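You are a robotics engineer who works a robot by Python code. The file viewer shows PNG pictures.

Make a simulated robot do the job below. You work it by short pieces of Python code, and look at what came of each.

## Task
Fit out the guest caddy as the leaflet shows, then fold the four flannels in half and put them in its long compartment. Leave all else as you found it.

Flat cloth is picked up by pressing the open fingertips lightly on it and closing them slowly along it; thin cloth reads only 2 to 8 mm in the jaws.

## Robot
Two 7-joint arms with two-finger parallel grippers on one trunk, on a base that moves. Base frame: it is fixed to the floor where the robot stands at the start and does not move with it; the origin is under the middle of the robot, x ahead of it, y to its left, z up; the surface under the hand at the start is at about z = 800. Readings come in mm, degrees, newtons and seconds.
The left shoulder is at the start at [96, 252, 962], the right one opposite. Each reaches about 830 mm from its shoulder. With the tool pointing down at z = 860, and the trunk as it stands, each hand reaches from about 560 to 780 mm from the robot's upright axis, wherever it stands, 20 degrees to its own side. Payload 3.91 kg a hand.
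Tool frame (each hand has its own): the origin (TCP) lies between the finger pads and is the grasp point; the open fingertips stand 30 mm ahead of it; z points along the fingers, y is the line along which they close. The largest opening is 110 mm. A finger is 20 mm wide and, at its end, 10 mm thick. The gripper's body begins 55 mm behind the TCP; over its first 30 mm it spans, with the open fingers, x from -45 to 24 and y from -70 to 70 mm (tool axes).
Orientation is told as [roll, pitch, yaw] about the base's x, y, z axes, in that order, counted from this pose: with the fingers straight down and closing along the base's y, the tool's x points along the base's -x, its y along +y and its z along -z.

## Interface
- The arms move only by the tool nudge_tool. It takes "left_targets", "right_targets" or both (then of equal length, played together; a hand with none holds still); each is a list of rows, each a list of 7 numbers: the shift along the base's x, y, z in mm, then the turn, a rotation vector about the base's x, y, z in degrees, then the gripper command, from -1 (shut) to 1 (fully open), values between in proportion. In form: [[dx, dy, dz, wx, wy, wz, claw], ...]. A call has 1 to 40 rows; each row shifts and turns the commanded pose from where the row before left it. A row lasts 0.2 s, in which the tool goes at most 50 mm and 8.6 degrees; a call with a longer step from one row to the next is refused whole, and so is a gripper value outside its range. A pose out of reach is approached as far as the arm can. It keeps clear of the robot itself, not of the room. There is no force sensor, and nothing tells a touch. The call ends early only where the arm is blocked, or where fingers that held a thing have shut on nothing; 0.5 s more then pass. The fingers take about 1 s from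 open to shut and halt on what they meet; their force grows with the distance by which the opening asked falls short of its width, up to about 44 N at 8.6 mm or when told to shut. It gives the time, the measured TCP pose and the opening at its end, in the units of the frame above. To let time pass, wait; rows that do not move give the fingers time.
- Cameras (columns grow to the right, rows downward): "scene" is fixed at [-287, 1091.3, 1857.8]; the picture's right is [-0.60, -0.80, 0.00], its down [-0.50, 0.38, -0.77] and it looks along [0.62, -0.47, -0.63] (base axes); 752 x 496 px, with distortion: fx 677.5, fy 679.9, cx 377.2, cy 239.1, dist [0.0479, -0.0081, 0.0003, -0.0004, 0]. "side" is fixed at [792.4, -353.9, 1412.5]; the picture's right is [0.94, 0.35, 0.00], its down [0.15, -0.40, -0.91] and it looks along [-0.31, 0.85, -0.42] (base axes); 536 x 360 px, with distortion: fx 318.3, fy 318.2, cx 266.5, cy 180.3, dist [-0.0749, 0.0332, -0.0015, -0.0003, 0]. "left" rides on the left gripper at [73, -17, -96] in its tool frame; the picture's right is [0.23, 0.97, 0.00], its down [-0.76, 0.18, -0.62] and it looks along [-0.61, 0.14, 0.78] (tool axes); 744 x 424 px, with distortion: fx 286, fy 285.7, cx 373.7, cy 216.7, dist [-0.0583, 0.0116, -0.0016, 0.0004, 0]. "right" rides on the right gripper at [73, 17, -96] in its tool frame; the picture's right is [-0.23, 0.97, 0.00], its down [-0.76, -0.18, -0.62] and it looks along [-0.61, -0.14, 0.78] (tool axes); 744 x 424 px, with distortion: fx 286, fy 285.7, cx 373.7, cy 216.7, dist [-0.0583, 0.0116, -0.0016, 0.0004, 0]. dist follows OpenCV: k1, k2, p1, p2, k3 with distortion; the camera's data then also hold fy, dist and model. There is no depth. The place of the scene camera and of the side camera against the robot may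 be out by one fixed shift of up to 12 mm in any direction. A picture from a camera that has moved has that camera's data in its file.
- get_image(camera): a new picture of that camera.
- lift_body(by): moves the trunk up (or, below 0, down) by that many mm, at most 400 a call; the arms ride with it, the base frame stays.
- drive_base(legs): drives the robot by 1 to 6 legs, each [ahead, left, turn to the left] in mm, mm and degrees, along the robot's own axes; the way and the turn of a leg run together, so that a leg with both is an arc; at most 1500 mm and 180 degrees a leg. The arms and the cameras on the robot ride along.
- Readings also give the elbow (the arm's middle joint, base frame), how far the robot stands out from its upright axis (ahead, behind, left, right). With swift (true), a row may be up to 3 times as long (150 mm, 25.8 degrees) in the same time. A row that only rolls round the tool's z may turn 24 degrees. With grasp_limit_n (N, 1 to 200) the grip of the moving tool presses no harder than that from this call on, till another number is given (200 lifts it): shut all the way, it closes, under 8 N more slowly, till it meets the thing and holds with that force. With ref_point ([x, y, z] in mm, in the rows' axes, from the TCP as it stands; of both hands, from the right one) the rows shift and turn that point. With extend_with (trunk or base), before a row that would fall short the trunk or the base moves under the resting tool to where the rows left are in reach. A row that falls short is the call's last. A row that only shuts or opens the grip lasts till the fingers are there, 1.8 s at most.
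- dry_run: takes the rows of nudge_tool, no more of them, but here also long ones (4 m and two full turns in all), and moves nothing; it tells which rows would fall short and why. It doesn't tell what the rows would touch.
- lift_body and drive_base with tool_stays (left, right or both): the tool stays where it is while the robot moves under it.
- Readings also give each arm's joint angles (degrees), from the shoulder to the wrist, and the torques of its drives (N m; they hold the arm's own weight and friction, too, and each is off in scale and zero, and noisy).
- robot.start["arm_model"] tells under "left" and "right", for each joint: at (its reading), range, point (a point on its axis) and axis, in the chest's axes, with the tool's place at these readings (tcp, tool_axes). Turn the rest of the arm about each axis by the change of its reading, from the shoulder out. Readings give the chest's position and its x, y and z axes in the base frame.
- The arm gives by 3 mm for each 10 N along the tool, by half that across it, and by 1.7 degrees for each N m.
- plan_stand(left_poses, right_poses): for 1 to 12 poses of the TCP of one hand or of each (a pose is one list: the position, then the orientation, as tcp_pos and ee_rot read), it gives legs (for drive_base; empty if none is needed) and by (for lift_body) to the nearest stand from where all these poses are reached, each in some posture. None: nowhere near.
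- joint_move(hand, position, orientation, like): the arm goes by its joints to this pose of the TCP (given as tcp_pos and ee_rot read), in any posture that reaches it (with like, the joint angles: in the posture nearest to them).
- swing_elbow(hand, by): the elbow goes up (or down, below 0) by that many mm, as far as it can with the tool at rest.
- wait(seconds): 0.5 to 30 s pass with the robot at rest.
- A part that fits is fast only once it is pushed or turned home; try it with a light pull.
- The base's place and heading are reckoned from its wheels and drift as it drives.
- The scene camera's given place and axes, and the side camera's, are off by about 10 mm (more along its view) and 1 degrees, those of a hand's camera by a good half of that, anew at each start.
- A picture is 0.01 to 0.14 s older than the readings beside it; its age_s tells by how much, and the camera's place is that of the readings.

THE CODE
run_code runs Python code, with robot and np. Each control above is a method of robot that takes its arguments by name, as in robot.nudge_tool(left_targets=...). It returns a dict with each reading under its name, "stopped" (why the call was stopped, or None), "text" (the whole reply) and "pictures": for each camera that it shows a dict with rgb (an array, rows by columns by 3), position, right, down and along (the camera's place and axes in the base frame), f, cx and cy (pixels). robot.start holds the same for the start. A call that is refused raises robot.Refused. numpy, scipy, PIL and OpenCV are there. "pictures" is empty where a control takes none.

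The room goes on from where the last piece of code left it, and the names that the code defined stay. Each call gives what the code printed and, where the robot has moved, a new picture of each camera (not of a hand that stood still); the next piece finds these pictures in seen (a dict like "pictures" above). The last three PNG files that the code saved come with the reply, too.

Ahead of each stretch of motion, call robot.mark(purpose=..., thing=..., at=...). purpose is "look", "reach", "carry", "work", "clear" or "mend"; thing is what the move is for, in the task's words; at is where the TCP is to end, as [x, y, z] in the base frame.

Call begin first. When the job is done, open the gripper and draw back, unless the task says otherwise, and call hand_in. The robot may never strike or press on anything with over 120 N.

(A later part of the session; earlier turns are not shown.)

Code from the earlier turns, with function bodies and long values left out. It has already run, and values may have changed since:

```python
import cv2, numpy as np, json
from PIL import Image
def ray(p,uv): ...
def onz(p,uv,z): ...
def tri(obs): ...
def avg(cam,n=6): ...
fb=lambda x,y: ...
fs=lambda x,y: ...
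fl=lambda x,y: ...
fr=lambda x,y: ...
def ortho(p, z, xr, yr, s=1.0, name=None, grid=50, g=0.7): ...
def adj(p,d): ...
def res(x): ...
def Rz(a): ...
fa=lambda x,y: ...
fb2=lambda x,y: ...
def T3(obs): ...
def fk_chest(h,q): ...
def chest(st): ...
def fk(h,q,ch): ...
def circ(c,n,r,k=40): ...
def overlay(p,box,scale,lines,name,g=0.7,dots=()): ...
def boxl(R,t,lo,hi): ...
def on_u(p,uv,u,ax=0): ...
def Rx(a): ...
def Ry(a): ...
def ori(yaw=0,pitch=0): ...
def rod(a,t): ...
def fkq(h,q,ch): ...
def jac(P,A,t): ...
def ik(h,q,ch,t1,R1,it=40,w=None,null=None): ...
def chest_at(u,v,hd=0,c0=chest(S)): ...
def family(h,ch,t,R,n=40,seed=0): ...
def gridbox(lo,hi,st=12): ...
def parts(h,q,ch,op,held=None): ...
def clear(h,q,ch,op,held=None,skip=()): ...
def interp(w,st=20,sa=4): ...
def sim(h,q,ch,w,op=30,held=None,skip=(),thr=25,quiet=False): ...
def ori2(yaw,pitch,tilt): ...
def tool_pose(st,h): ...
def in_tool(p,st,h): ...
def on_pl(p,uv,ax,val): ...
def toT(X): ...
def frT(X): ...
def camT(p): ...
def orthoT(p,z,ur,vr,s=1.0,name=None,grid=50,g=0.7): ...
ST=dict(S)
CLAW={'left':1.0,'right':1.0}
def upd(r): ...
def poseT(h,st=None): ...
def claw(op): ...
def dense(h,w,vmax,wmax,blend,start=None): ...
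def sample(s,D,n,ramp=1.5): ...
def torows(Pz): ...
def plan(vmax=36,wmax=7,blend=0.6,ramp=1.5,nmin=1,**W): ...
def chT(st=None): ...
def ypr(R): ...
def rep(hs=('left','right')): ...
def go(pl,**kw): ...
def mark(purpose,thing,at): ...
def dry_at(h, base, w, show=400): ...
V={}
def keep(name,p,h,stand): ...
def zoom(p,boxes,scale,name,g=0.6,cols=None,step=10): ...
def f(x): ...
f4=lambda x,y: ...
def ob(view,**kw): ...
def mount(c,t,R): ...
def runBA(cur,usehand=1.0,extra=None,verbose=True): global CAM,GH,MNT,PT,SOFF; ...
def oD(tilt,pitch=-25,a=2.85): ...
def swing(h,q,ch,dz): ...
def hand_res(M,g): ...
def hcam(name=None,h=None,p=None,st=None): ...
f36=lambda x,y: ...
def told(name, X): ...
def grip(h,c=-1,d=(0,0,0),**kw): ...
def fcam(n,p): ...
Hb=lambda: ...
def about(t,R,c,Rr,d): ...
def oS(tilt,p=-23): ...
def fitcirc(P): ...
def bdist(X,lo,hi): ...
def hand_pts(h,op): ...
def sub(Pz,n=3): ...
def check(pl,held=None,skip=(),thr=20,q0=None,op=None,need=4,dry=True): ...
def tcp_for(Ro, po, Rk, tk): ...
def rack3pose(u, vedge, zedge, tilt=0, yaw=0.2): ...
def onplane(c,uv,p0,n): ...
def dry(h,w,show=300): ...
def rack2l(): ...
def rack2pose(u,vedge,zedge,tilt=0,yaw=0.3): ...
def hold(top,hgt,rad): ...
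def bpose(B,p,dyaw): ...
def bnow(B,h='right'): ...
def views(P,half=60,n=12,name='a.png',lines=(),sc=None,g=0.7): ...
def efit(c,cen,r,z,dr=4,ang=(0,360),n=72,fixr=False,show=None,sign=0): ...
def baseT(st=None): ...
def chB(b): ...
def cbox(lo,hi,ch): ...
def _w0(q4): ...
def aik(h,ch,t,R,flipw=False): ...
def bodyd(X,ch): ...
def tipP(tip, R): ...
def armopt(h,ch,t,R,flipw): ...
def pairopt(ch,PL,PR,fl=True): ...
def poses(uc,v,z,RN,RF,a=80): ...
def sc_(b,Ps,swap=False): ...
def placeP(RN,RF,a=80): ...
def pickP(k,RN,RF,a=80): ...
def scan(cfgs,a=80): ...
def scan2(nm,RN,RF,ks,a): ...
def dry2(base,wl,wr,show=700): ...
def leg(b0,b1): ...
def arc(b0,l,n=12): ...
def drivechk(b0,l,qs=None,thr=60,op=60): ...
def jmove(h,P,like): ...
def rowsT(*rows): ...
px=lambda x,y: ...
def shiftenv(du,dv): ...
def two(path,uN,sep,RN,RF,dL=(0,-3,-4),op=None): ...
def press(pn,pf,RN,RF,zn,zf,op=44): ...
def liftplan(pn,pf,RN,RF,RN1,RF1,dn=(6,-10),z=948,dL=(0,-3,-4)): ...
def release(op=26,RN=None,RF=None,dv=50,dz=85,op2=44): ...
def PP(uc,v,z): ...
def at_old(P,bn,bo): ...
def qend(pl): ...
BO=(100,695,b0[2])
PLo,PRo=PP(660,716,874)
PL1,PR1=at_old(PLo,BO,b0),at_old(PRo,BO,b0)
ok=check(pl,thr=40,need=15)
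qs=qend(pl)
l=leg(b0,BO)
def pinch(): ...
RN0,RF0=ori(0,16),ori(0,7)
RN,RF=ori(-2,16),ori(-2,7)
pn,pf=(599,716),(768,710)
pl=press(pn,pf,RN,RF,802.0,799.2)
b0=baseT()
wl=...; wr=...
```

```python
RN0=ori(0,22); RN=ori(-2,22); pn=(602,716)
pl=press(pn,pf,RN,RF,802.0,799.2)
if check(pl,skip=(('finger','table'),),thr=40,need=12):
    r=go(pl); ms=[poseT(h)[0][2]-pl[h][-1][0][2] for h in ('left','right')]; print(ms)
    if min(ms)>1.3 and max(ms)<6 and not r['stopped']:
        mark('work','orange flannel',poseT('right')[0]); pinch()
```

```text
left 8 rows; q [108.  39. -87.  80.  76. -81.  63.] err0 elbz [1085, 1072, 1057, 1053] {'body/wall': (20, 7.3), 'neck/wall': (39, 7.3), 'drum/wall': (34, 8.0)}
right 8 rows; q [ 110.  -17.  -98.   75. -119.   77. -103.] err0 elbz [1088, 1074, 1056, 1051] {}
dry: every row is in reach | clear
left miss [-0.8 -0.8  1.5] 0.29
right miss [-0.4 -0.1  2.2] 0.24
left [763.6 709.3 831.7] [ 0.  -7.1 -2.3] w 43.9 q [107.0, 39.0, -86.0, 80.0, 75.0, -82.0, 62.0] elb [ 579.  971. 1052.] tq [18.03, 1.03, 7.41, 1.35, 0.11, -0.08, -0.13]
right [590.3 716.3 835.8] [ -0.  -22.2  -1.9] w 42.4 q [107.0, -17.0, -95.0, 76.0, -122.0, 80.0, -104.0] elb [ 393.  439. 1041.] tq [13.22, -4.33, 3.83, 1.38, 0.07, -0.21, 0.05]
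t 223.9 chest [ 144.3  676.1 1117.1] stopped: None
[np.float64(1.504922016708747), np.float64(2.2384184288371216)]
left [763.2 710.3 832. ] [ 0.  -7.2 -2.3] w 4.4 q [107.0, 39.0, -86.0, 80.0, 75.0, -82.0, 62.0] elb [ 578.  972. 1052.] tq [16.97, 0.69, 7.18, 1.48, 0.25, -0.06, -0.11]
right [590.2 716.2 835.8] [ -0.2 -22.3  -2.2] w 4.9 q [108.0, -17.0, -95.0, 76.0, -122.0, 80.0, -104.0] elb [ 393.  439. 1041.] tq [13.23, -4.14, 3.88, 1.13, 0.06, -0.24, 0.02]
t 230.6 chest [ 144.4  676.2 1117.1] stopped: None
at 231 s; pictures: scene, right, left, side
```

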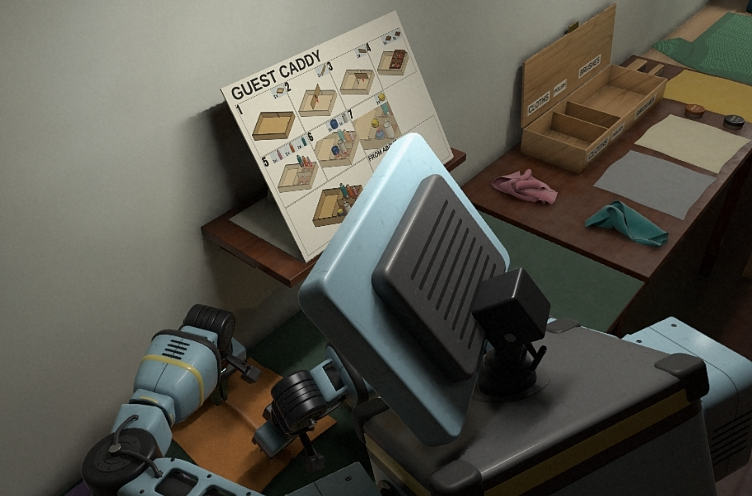

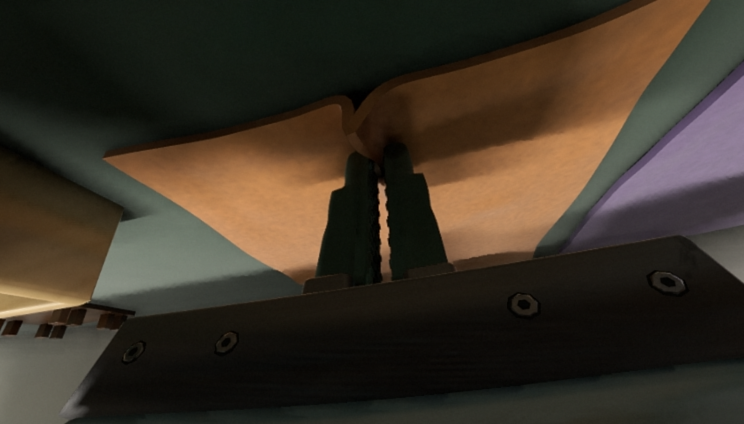

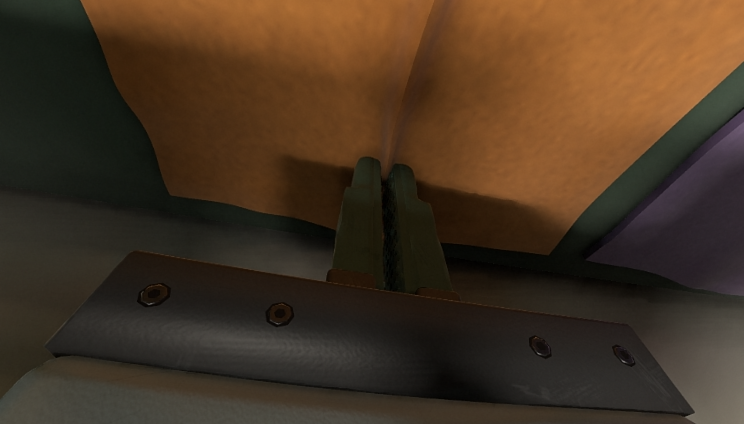

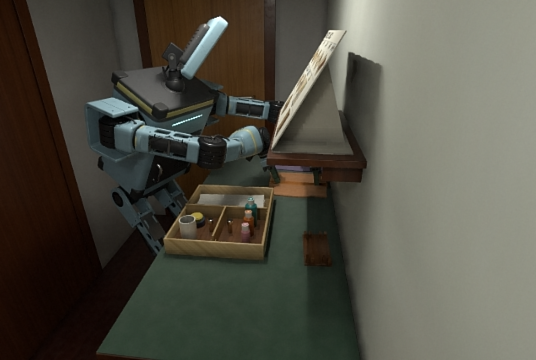

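```python
pl,sep=liftplan(pn,pf,RN,RF,RN0,RF0,dn=(-42,2),z=950,dL=(0,-2,-3)); print(sep)
if check(pl,skip=(('finger','table'),),thr=40,need=12):
    mark('work','orange flannel',pl['right'][-1][0]); r=go(pl)
    if min(ST['left_width'],ST['right_width'])>2.5 and not r['stopped']:
        b0=baseT(); b1=(-20,693,b0[2]); l=leg(b0,b1); drivechk(b0,l,thr=60,op=6)
        mark('carry','orange flannel',tipP((358,530,838),RN0))
        r=upd(robot.drive_base(legs=[l])); print(baseT(),r['stopped']); rep()
        keep('L13',avg('left',2),'left',7); keep('R66',avg('right',2),'right',7)
        ims=[ortho(hcam(k),z,(270,610),(340,600),2.2,None,20,g=0.7) for k,z in (('L13',852),('R66',855),('R66',870))]
        Image.fromarray(np.concatenate(ims,1)).save('a.png')
        sd=avg('side',3); zoom(sd,[(160,110,340,260)],7,'b.png',g=0.6,step=50)
```

```text
166.54818577750254
left 11 rows; q [120.  43. -81.  93.  84. -97.  71.] err0 elbz [1052, 1068, 1089, 1107, 1114] {'body/wall': (20, 4.0), 'body/brL': (32, 9.3), 'neck/wall': (39, 4.0), 'drum/wall': (35, 4.0), 'drum/shelf': (32, 7.0)}
right 11 rows; q [ 120.  -15.  -82.   88. -111.   94. -101.] err0 elbz [1041, 1060, 1085, 1106, 1115] {}
dry: every row is in reach | clear
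left miss [ 0.7  0.1 -0.9] 0.22
right miss [ 0.6 -0.3 -1.9] 0.26
left [723.6 716.1 977.1] [-0.1 -6.8  0. ] w 4.4 q [120.0, 43.0, -80.0, 93.0, 84.0, -97.0, 71.0] elb [ 578.  994. 1114.] tq [17.08, -0.57, 8.03, -0.04, -0.09, 0.04, -0.15]
right [549.4 717.7 979.7] [  0.1 -21.8  -0.2] w 4.7 q [118.0, -15.0, -81.0, 88.0, -113.0, 95.0, -102.0] elb [ 399.  424. 1107.] tq [14.53, -1.85, 5.19, 0.25, -0.3, -0.11, -0.03]
t 233.3 chest [ 144.7  676.2 1117.5] stopped: None
leg [-107.3  -47.9    0. ] {'left/body/wall': 55, 'left/body/shelf': 46, 'left/body/brL': 38, 'left/cam/shelf': 53, 'left/neck/shelf': 48, 'left/drum/shelf': 42}
[-27.25192091 694.751857   -22.27109991] None
left [602.5 712.6 976.6] [-0.1 -6.8  0. ] w 4.4 q [119.0, 43.0, -80.0, 93.0, 84.0, -97.0, 71.0] elb [ 456.  990. 1114.] tq [17.53, -0.68, 8.08, 0.01, -0.07, 0.07, -0.09]
right [428.  714.4 979.3] [  0.1 -21.8   0.3] w 4.7 q [118.0, -15.0, -81.0, 88.0, -113.0, 95.0, -102.0] elb [ 279.  420. 1106.] tq [14.27, -1.83, 5.32, 0.4, -0.33, -0.09, 0.0]
t 235.4 chest [  23.7  672.1 1117.3] stopped: None
at 237 s; pictures: scene, right, left, side, a.png, b.png
```

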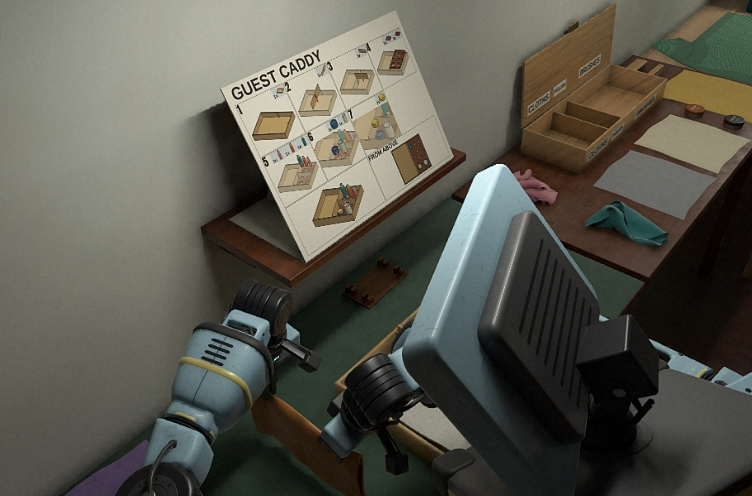

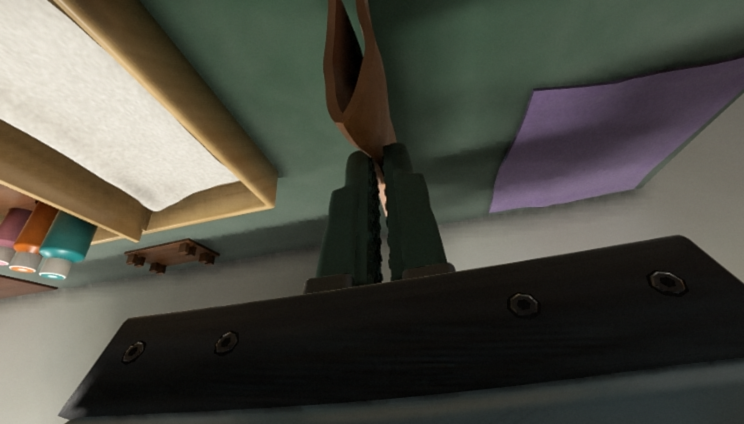

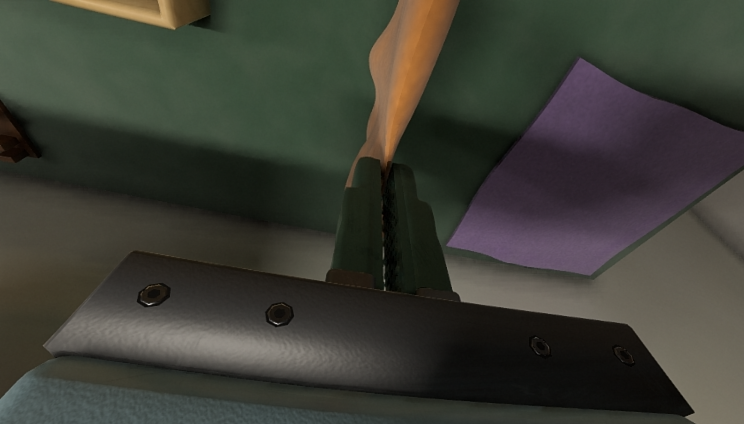

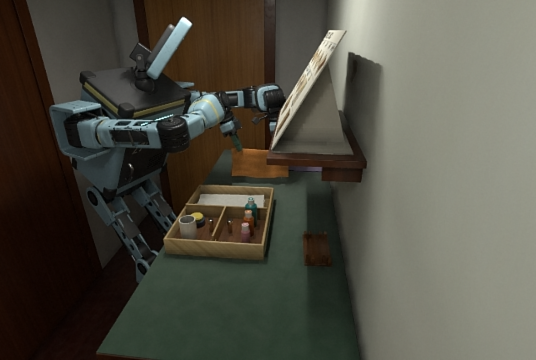

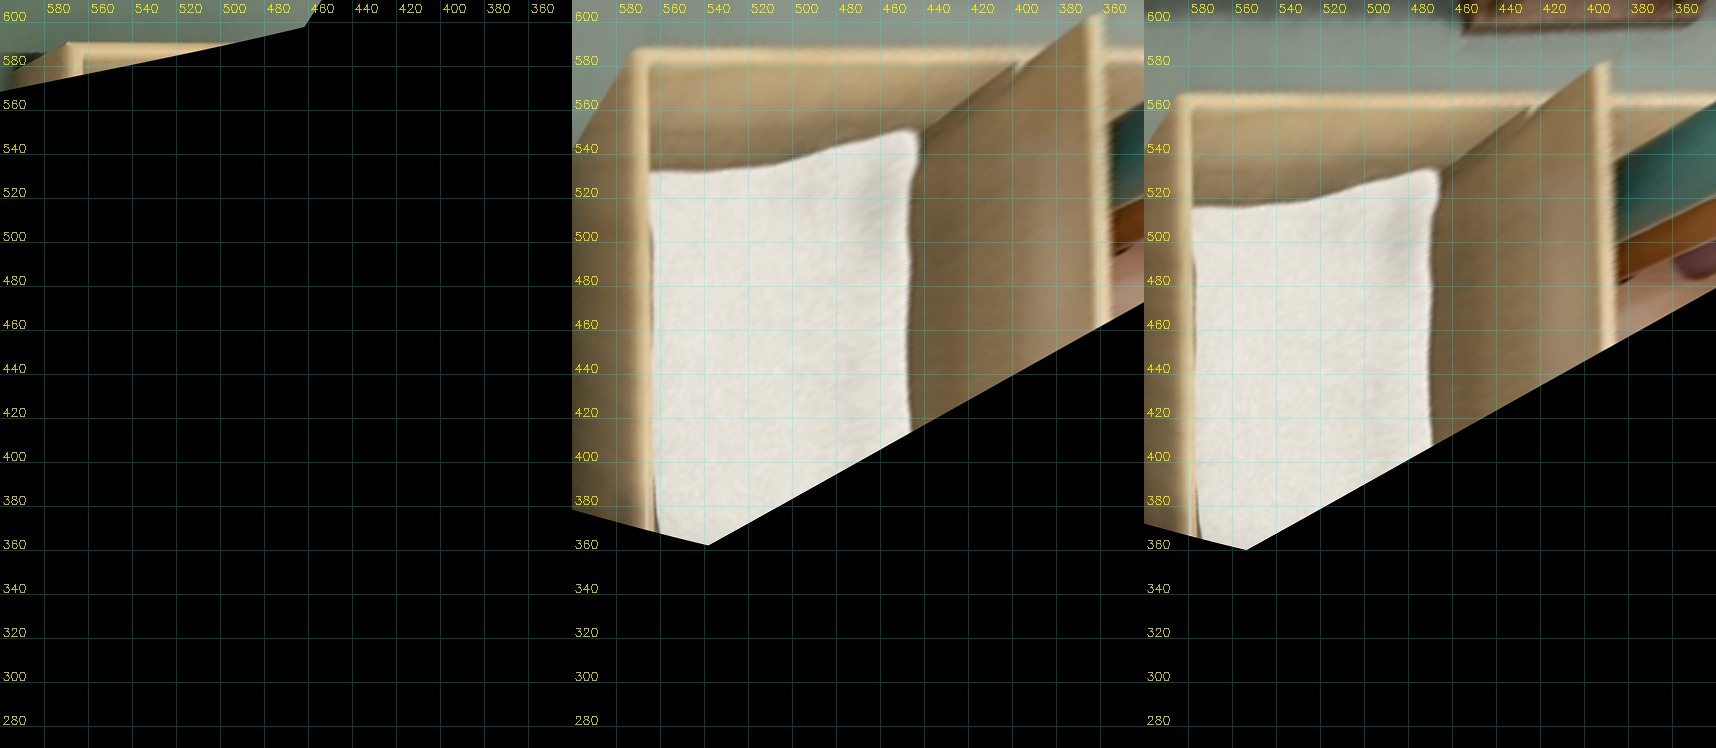

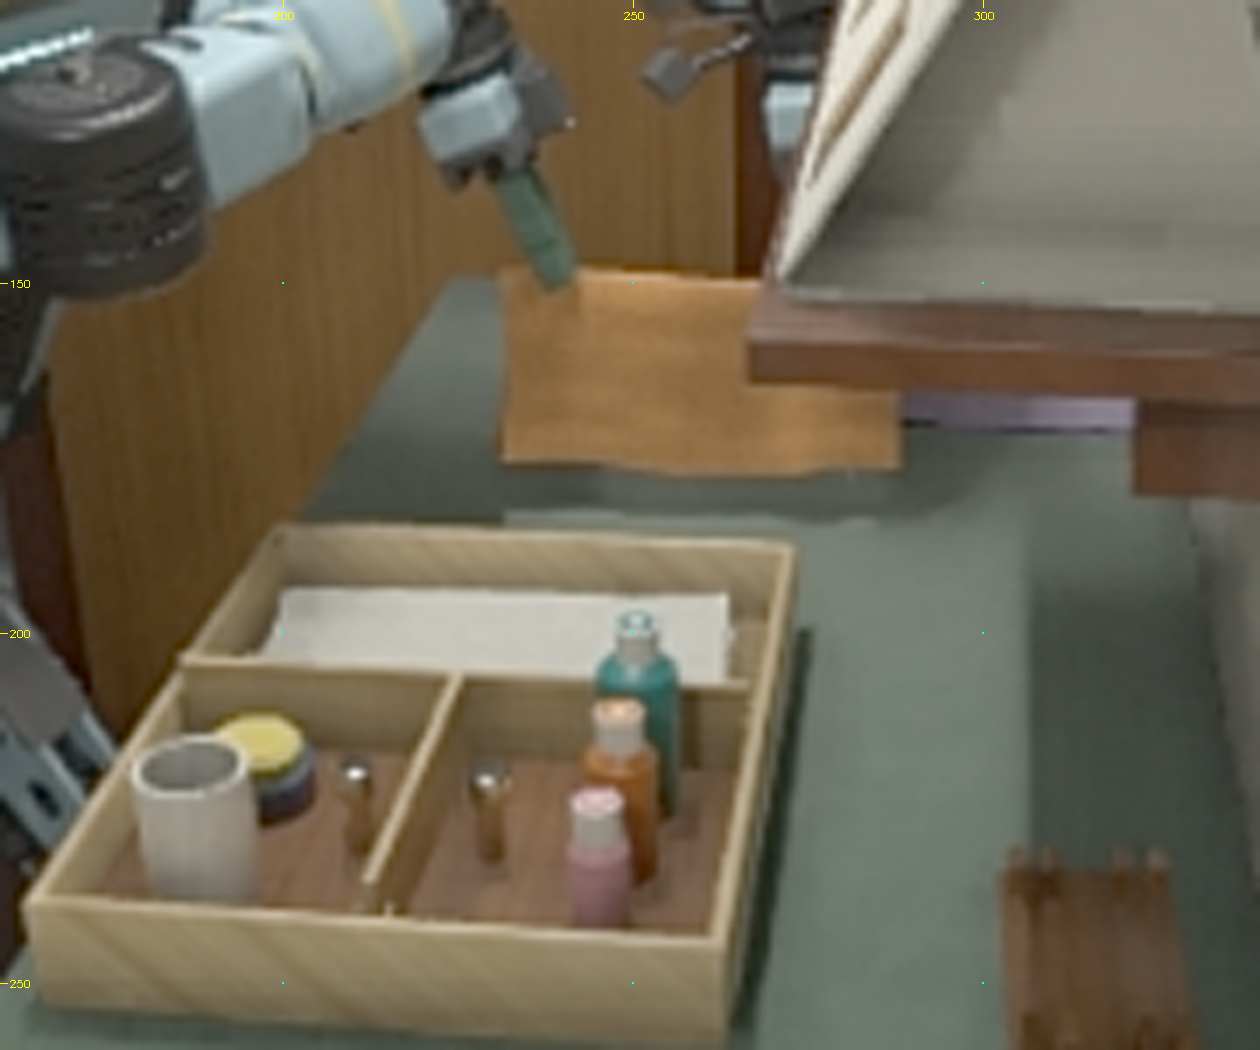

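```python
wl,wr=two([(690,975,22),(625,987,0),(563,988),(548,963),(545,943),(431,838)],359.5,sep,RN0,RF0,dL=(0,-2.5,-3))
pl=plan(vmax=17,left=wl,right=wr,blend=0.5)
if check(pl,skip=(),thr=35,need=6):
    mark('carry','orange flannel',wr[-1][0]); r=go(pl)
```

```text
left 26 rows; q [113.  -4. -88.  54.  76. -87.  81.] err0 elbz [1113, 1119, 1127, 1134, 1138, 1125, 1107, 1091, 1076, 1069] {'finger/table': (31, 26.0), 'finger/longIn': (21, 26.0), 'body/shelf': (34, 2.3), 'body/teal': (17, 26.0), 'body/tealcap': (12, 26.0)}
right 26 rows; q [ 102.   38.  -84.  127. -124.   86. -114.] err0 elbz [1106, 1111, 1115, 1114, 1109, 1087, 1064, 1046, 1032, 1027] {'finger/table': (34, 26.0), 'finger/longIn': (23, 26.0)}
dry: every row is in reach | clear
left miss [-1.  -0.1  0.3] 0.21
right miss [-1.1 -0.1  0.1] 0.23
left [521.4 428.4 866.3] [ 0.  -7.2 -0.1] w 4.4 q [112.0, -4.0, -88.0, 54.0, 76.0, -87.0, 81.0] elb [ 418.  726. 1069.] tq [20.43, -0.76, 6.15, 0.71, -0.18, 0.0, -0.02]
right [347.2 430.9 869.7] [  0.2 -22.1  -0.2] w 4.8 q [108.0, 38.0, -90.0, 128.0, -122.0, 81.0, -111.0] elb [ 129.  159. 1053.] tq [13.97, -0.26, 4.41, 1.74, -0.1, 0.09, 0.06]
t 242.5 chest [  22.6  672.4 1117.9] stopped: None
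at 242 s; pictures: scene, right, left, side
```

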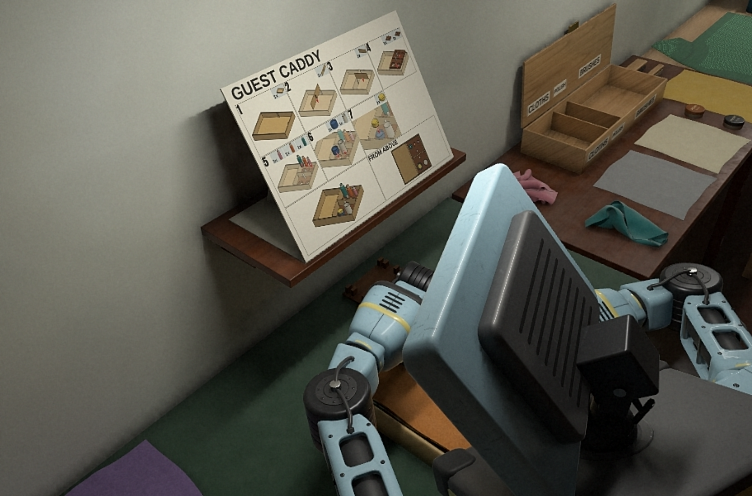

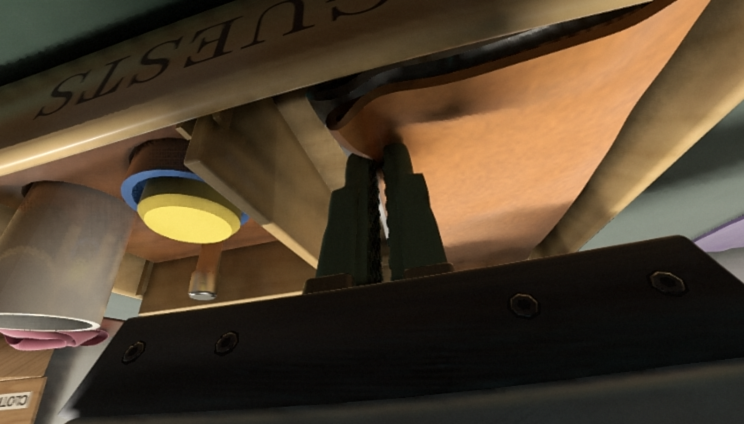

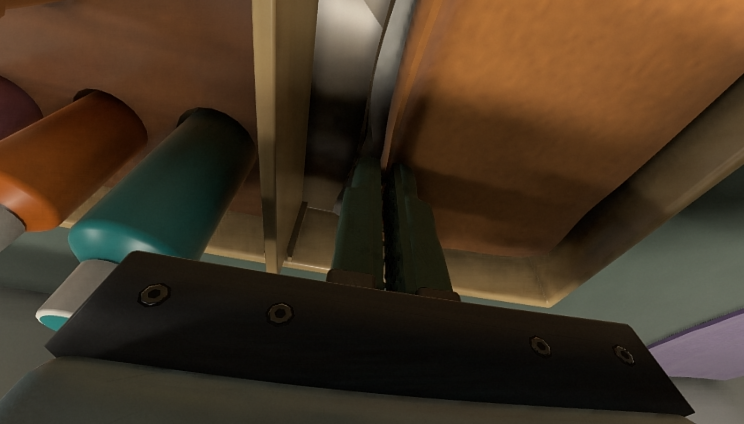

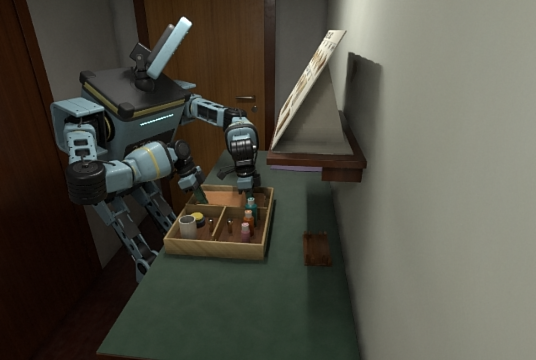

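```python
mark('clear','orange flannel',poseT('right')[0]+[0,50,78])
pl=release(RN=ori(0,18),RF=ori(0,7),dz=78)
if check(pl,thr=20,need=4):
    r=go(pl)
    keep('L14',avg('left',3),'left',7); keep('R67',avg('right',3),'right',7)
    ims=[ortho(hcam(k),z,(280,610),(370,600),3,None,20,g=0.7) for k,z in (('L14',833),('R67',836))]
    Image.fromarray(np.concatenate(ims,1)).save('a.png')
    ortho(hcam('L13'),801,(520,860),(820,1150),2.4,'b.png',20)
```

```text
left [521.5 428.3 866.5] [ 0.  -7.2 -0.1] w 26.4 q [112.0, -4.0, -88.0, 54.0, 76.0, -87.0, 81.0] elb [ 418.  727. 1070.] tq [19.92, -0.75, 6.22, 0.96, -0.01, -0.01, -0.09]
right [347.  430.7 869.6] [  0.2 -22.1  -0.3] w 25.7 q [108.0, 38.0, -90.0, 128.0, -122.0, 81.0, -111.0] elb [ 129.  159. 1053.] tq [14.06, -0.29, 4.93, 1.72, -0.28, -0.19, 0.01]
t 243.0 chest [  22.7  672.1 1117.8] stopped: None
left 6 rows; q [118.   7. -84.  71.  80. -95.  85.] err0 elbz [1069, 1090, 1107, 1107] {'finger/longIn': (8, 0.0), 'body/teal': (18, 0.0), 'body/tealcap': (12, 0.0)}
right 6 rows; q [ 117.   28.  -83.  125. -106.   91. -107.] err0 elbz [1052, 1076, 1098, 1098] {'finger/longIn': (10, 0.0)}
dry: every row is in reach | clear
left miss [ 0.3  0.2 -0.4] 0.36
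right miss [0.5 0.2 0.3] 0.49
left [521.9 478.5 945.3] [ 0.3 -6.8 -0.1] w 42.4 q [119.0, 6.0, -84.0, 70.0, 81.0, -95.0, 85.0] elb [ 446.  780. 1108.] tq [19.49, -0.72, 7.4, 0.35, -0.01, -0.04, -0.16]
right [349.6 481.  951.7] [ -0.4 -18.    0.4] w 44.9 q [117.0, 28.0, -83.0, 125.0, -106.0, 92.0, -107.0] elb [ 181.  196. 1097.] tq [14.89, -1.15, 4.89, -0.35, -0.34, -0.13, 0.06]
t 244.8 chest [  22.8  671.9 1117.2] stopped: None
at 245 s; pictures: scene, right, left, side, a.png, b.png
```

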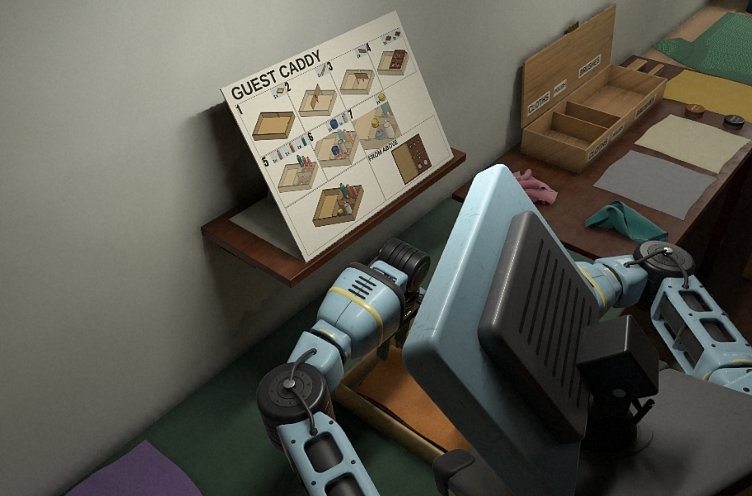

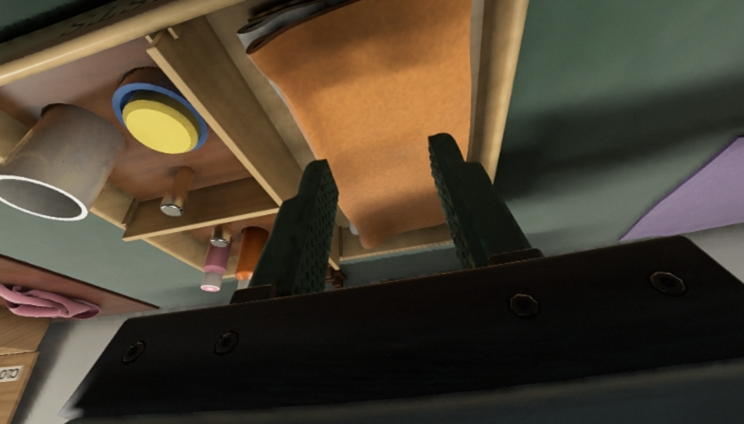

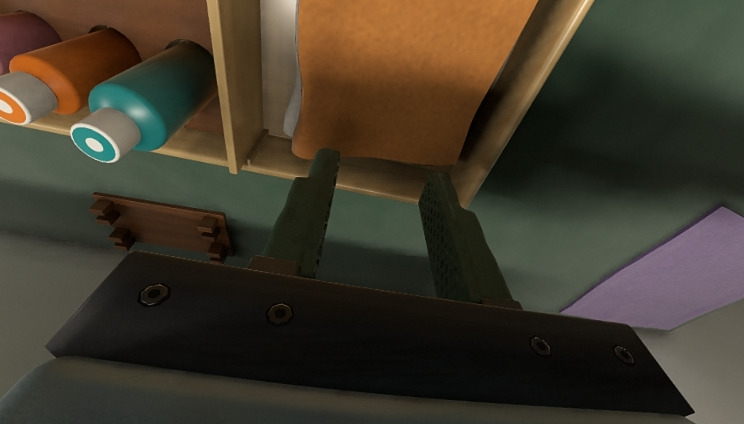

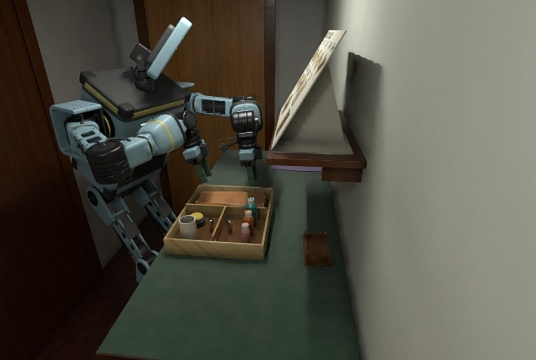

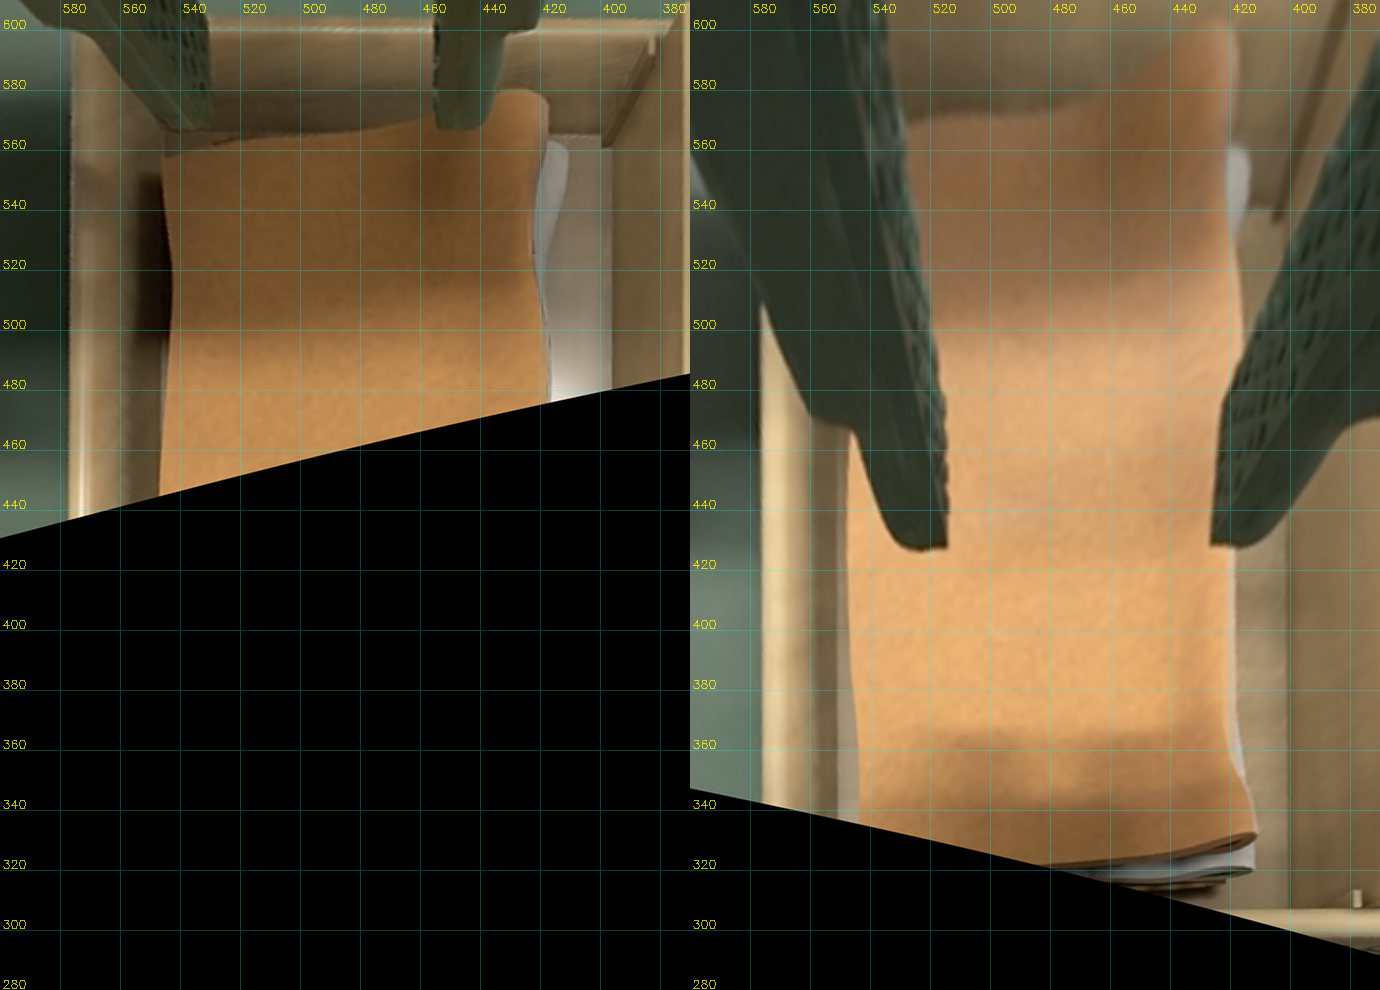

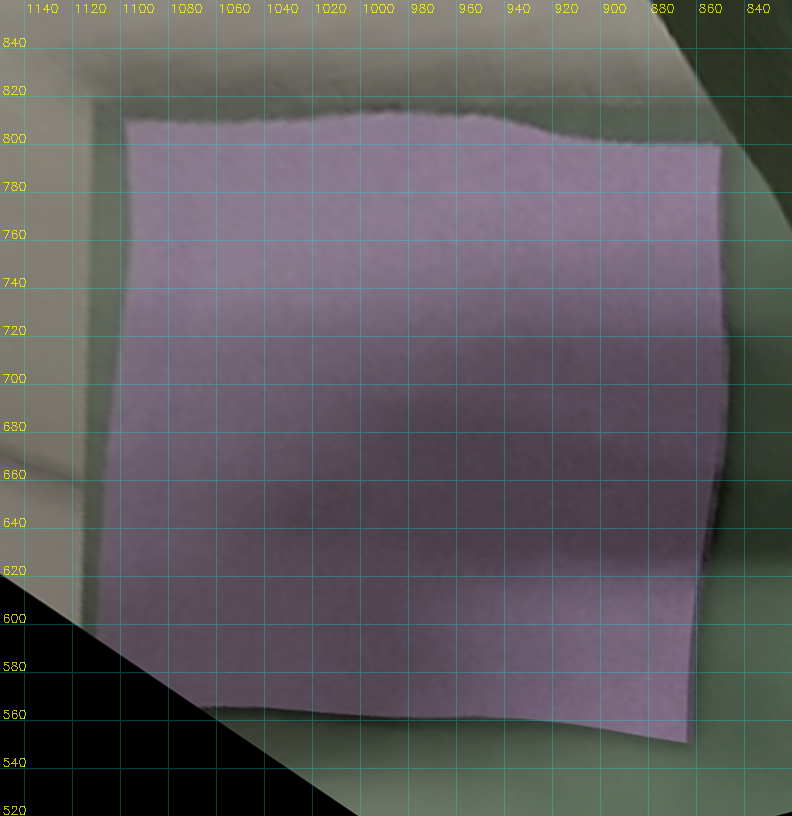

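```python
c=hcam('R56'); b=baseT(V['R56']['st'])
zoom(V['R56']['p'],[(310,195,420,295)],9,'a.png',g=0.4)
def torob(X,b): return (np.array(X)-[b[0],b[1],0])@Rz(b[2])
print('feet',torob(onz(c,[(371,215),(393,217),(341,211),(326,210)],15),b).round())
print('knee',torob(onz(c,[(375,245),(358,262),(393,262)],430),b).round())
c=fcam('sd',sd); b=baseT(V['R66']['st']); o=torob(np.array(c['position']),b)
for uv in [(143,268),(93.5,197)]:
    d=ray(c,[uv])[0]@Rz(b[2]); print(uv,[(o+d*(y-o[1])/d[1]).round() for y in(-110,-140)])
zoom(V['L3']['p'],[(390,50,510,170)],8,'b.png',g=0.35)
c=hcam('L2'); print(onz(c,[(410,80),(418,75),(424,80)],0).round())
c=hcam('L3'); print(onz(c,[(407,73),(413,68),(420,71)],0).round())
```

```text
feet [[ 104.  -60.   15.]
 [ 107. -156.   15.]
 [ 106.   71.   15.]
 [ 102.  137.   15.]]
knee [[ 145. -105.  430.]
 [  83.  -60.  430.]
 [  98. -163.  430.]]
(143, 268) [array([  45., -110.,  388.]), array([  87., -140.,  428.])]
(93.5, 197) [array([-205., -110.,  708.]), array([-153., -140.,  735.])]
[[ 321. 1064.    0.]
 [ 293. 1083.    0.]
 [ 299. 1113.    0.]]
[[ 323. 1066.    0.]
 [ 295. 1080.    0.]
 [ 293. 1113.    0.]]
at 245 s; pictures: a.png, b.png
```

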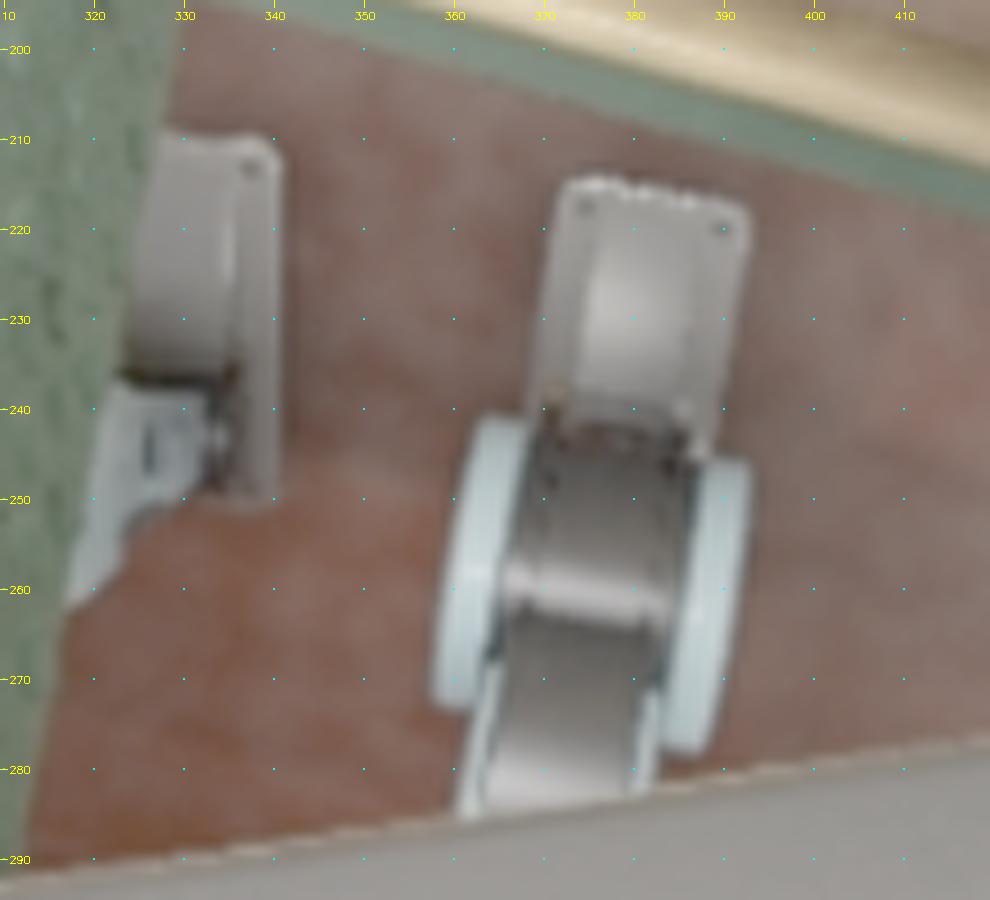

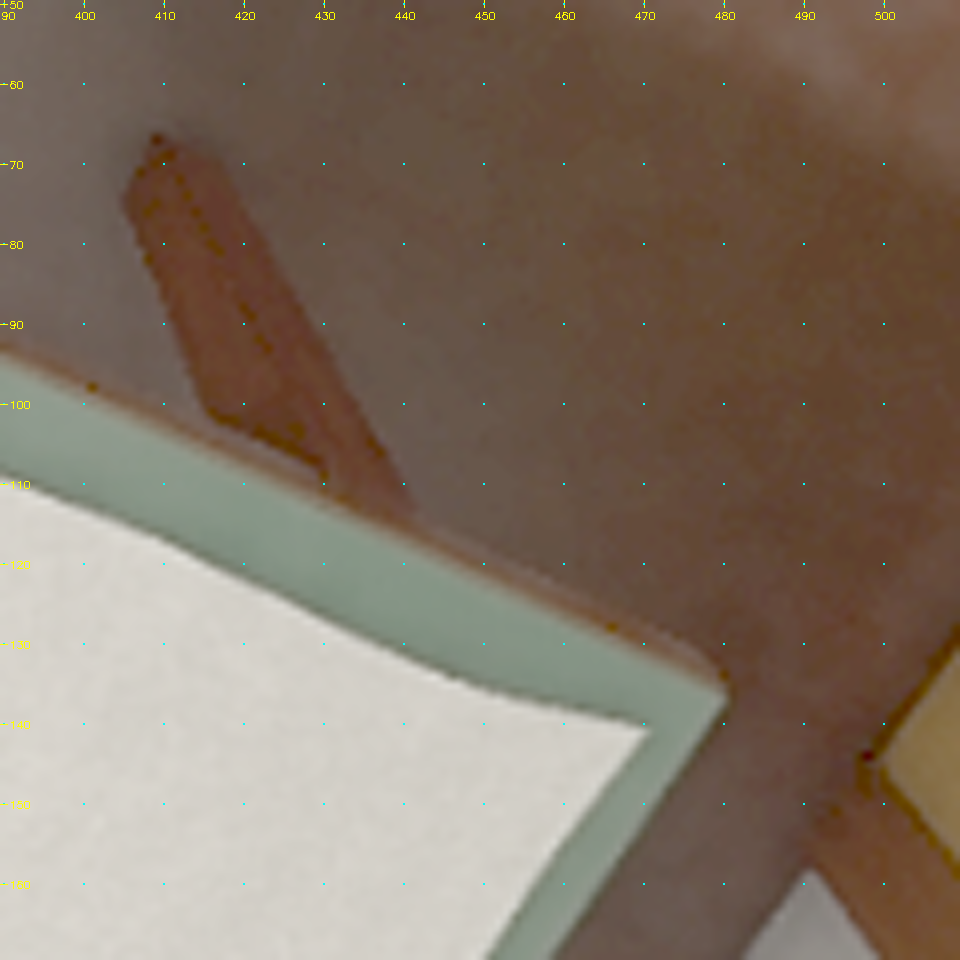

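```python
KN=np.array([[x,y,430] for x in(150,60,-60) for y in np.linspace(-165,165,12)])
def kneecl(b): return bdist(KN@Rz(b[2]).T+[b[0],b[1],0],(291,1060,0),(337,1120,800)).min()
RN0,RF0=ori(0,16),ori(0,7); RNp,RFp=ori(-4,16),ori(-4,7)
def PQ(z,du=0,R=(RNp,RFp)): return (tipP((768+du,982,z),R[1]),R[1]),(tipP((601+du,994,z),R[0]),R[0])
pk=[PQ(802),PQ(886),PQ(950,-42)]
grid=[(u,v,h) for u in range(20,91,10) for v in range(960,1161,25) for h in (-22,-15)]
s=np.array([min(sc_(b,pk),kneecl(b)-15) for b in grid]); print([(grid[i],int(s[i]),int(kneecl(grid[i]))) for i in np.argsort(-s)[:16]])
b0=baseT(); print(b0)
for BO in [(52,1050,b0[2]),(52,1075,b0[2]),(52,1100,b0[2])]:
    PLo,PRo=PQ(874,-22,(RN0,RF0)); PL1,PR1=at_old(PLo,BO,b0),at_old(PRo,BO,b0); print(BO,PL1[0].round(),PR1[0].round(),kneecl(BO))
    print(dry2(BO,[PLo]+[p[0] for p in pk],[PRo]+[p[1] for p in pk],200))
    for i,h in enumerate(('left','right')): sim(h,np.array(ST[h+'_joint angles'],float),chB(BO),[(PLo,PRo)[i],pk[0][i]],thr=0)
```

```text
[((90, 1160, -22), 8, 51), ((90, 1135, -22), 6, 44), ((90, 1110, -22), 6, 33), ((80, 1135, -22), 4, 52), ((90, 1110, -15), 4, 43), ((80, 1110, -22), 3, 43), ((80, 1085, -22), 3, 33), ((90, 1085, -22), 2, 23), ((70, 1135, -22), 2, 60), ((70, 1085, -22), 1, 43), ((80, 1160, -22), 0, 60), ((70, 1110, -22), 0, 52), ((90, 1085, -15), 0, 36), ((60, 1110, -22), 0, 61), ((80, 1085, -15), -2, 46), ((50, 1110, -22), -3, 69)]
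[-27.54240305 694.82682449 -22.27109991]
(52, 1050, np.float64(-22.27109990627475)) [663. 627. 905.] [491. 639. 906.] 45.6712902598179
every row is in reach
0 [742. 982. 905.] q [115.  24. -85.  64.  79. -88.  62.] elb [ 550. 1240. 1089.] err0 {}
1 [764. 982. 833.] q [110.  20. -87.  54.  77. -80.  52.] elb [ 545. 1219. 1055.] err0 {'finger/table': -1}
0 [571. 994. 906.] q [ 114.   -7.  -87.   79. -110.   85. -116.] elb [ 355.  733. 1079.] err0 {}
1 [593. 995. 834.] q [ 108.  -10.  -92.   69. -115.   79. -116.] elb [ 353.  755. 1043.] err0 {'finger/table': -1}
(52, 1075, np.float64(-22.27109990627475)) [663. 602. 905.] [491. 614. 906.] 54.18759471530311
every row is in reach
0 [742. 982. 905.] q [116.  19. -85.  59.  79. -88.  62.] elb [ 547. 1238. 1089.] err0 {}
1 [764. 982. 833.] q [110.  15. -87.  47.  77. -80.  51.] elb [ 540. 1215. 1055.] err0 {'finger/table': -1}
0 [571. 994. 906.] q [ 114.   -3.  -87.   82. -110.   85. -117.] elb [ 350.  736. 1078.] err0 {}
1 [593. 995. 834.] q [ 108.   -6.  -92.   72. -115.   79. -117.] elb [ 349.  758. 1042.] err0 {'finger/table': -1}
(52, 1100, np.float64(-22.27109990627475)) [663. 577. 905.] [491. 589. 906.] 63.722218188963595
every row is in reach
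0 [742. 982. 905.] q [116.  14. -85.  53.  79. -88.  61.] elb [ 542. 1235. 1091.] err0 {}
1 [764. 982. 833.] q [110.   9. -87.  39.  78. -80.  49.] elb [ 531. 1207. 1056.] err0 {'finger/table': -1}
0 [571. 994. 906.] q [ 114.    1.  -87.   84. -110.   85. -119.] elb [ 344.  740. 1078.] err0 {}
1 [593. 995. 834.] q [ 108.   -3.  -91.   75. -115.   79. -118.] elb [ 344.  761. 1041.] err0 {'finger/table': -1}
at 245 s; pictures: scene, side
```

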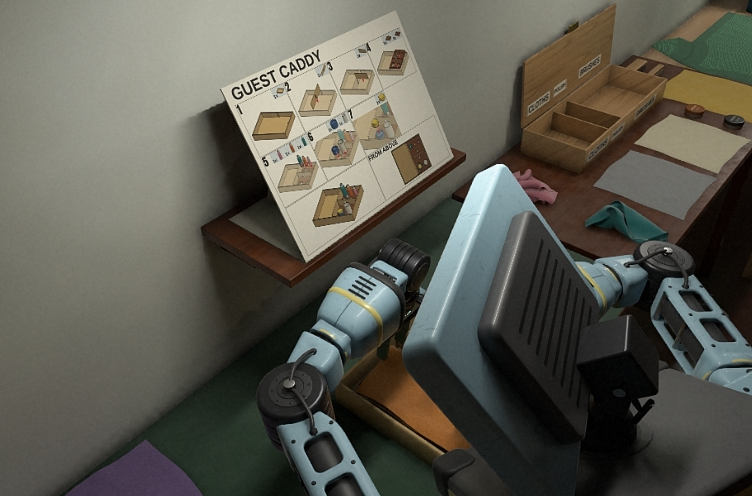

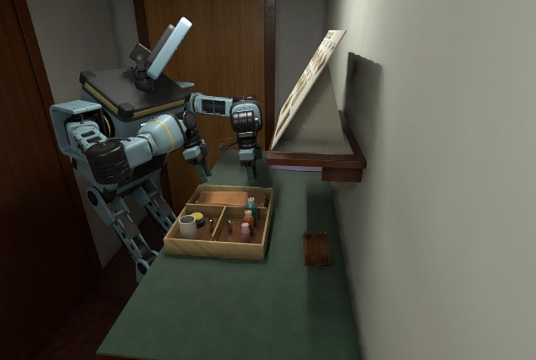

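```python
BO=(48,1042,b0[2]); bm=(-22,860,b0[2]); l1,l2=leg(b0,bm),leg(bm,BO)
drivechk(b0,l1,thr=50,op=44); drivechk(bm,l2,thr=50,op=44); print([int(kneecl(b)) for b in arc(bm,l2)])
RN0,RF0=ori(0,18),ori(0,7)
mark('reach','purple flannel',tipP((601,994,804),RN0))
r=upd(robot.drive_base(legs=[l1,l2])); print(baseT(),r['stopped'],kneecl(baseT())); rep()
PLo,PRo=PQ(874,-22,(ori(-3,18),ori(-3,7)))
pl=plan(vmax=36,left=[PLo+(44,)],right=[PRo+(44,)])
if not r['stopped'] and check(pl,thr=35,need=12):
    r=go(pl)
    keep('L15',avg('left',4),'left',8); keep('R68',avg('right',4),'right',8)
    ims=[ortho(hcam(k),z,(520,890),(800,1180),2.2,None,20,g=0.6) for k,z in (('L15',802),('R68',806))]
    Image.fromarray(np.concatenate(ims,1)).save('a.png')
```

```text
leg [-57.5 155.    0. ] {'left/fore/shelf': 43, 'left/fore/leaf1': 49}
leg [ -4.2 195.    0. ] {'left/drum/shelf': 49, 'legs/tleg': 4}
[152, 136, 121, 107, 94, 82, 73, 67, 60, 54, 48, 45]
[  35.09072949 1002.74437954  -21.67109991] stopped in leg 2: the robot was blocked (the scanner: something stands in the base's way); the commanded pose is now the measured one 55.580548438677624
left [584.1 794.1 945.3] [ 0.2 -6.8  0.4] w 42.4 q [119.0, 7.0, -84.0, 70.0, 81.0, -95.0, 85.0] elb [ 507. 1096. 1108.] tq [20.07, -0.59, 7.48, 0.61, -0.03, 0.02, -0.12]
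right [411.5 795.5 951.6] [ -0.4 -18.    0.9] w 44.9 q [117.0, 28.0, -83.0, 125.0, -106.0, 92.0, -107.0] elb [ 245.  509. 1097.] tq [14.57, -0.61, 5.03, -0.2, -0.32, -0.1, 0.0]
t 252.5 chest [  84.   984.1 1117.2] stopped: stopped in leg 2: the robot was blocked (the scanner: something stands in the base's way); the commanded pose is now the measured one
at 253 s; pictures: scene, right, left, side
```

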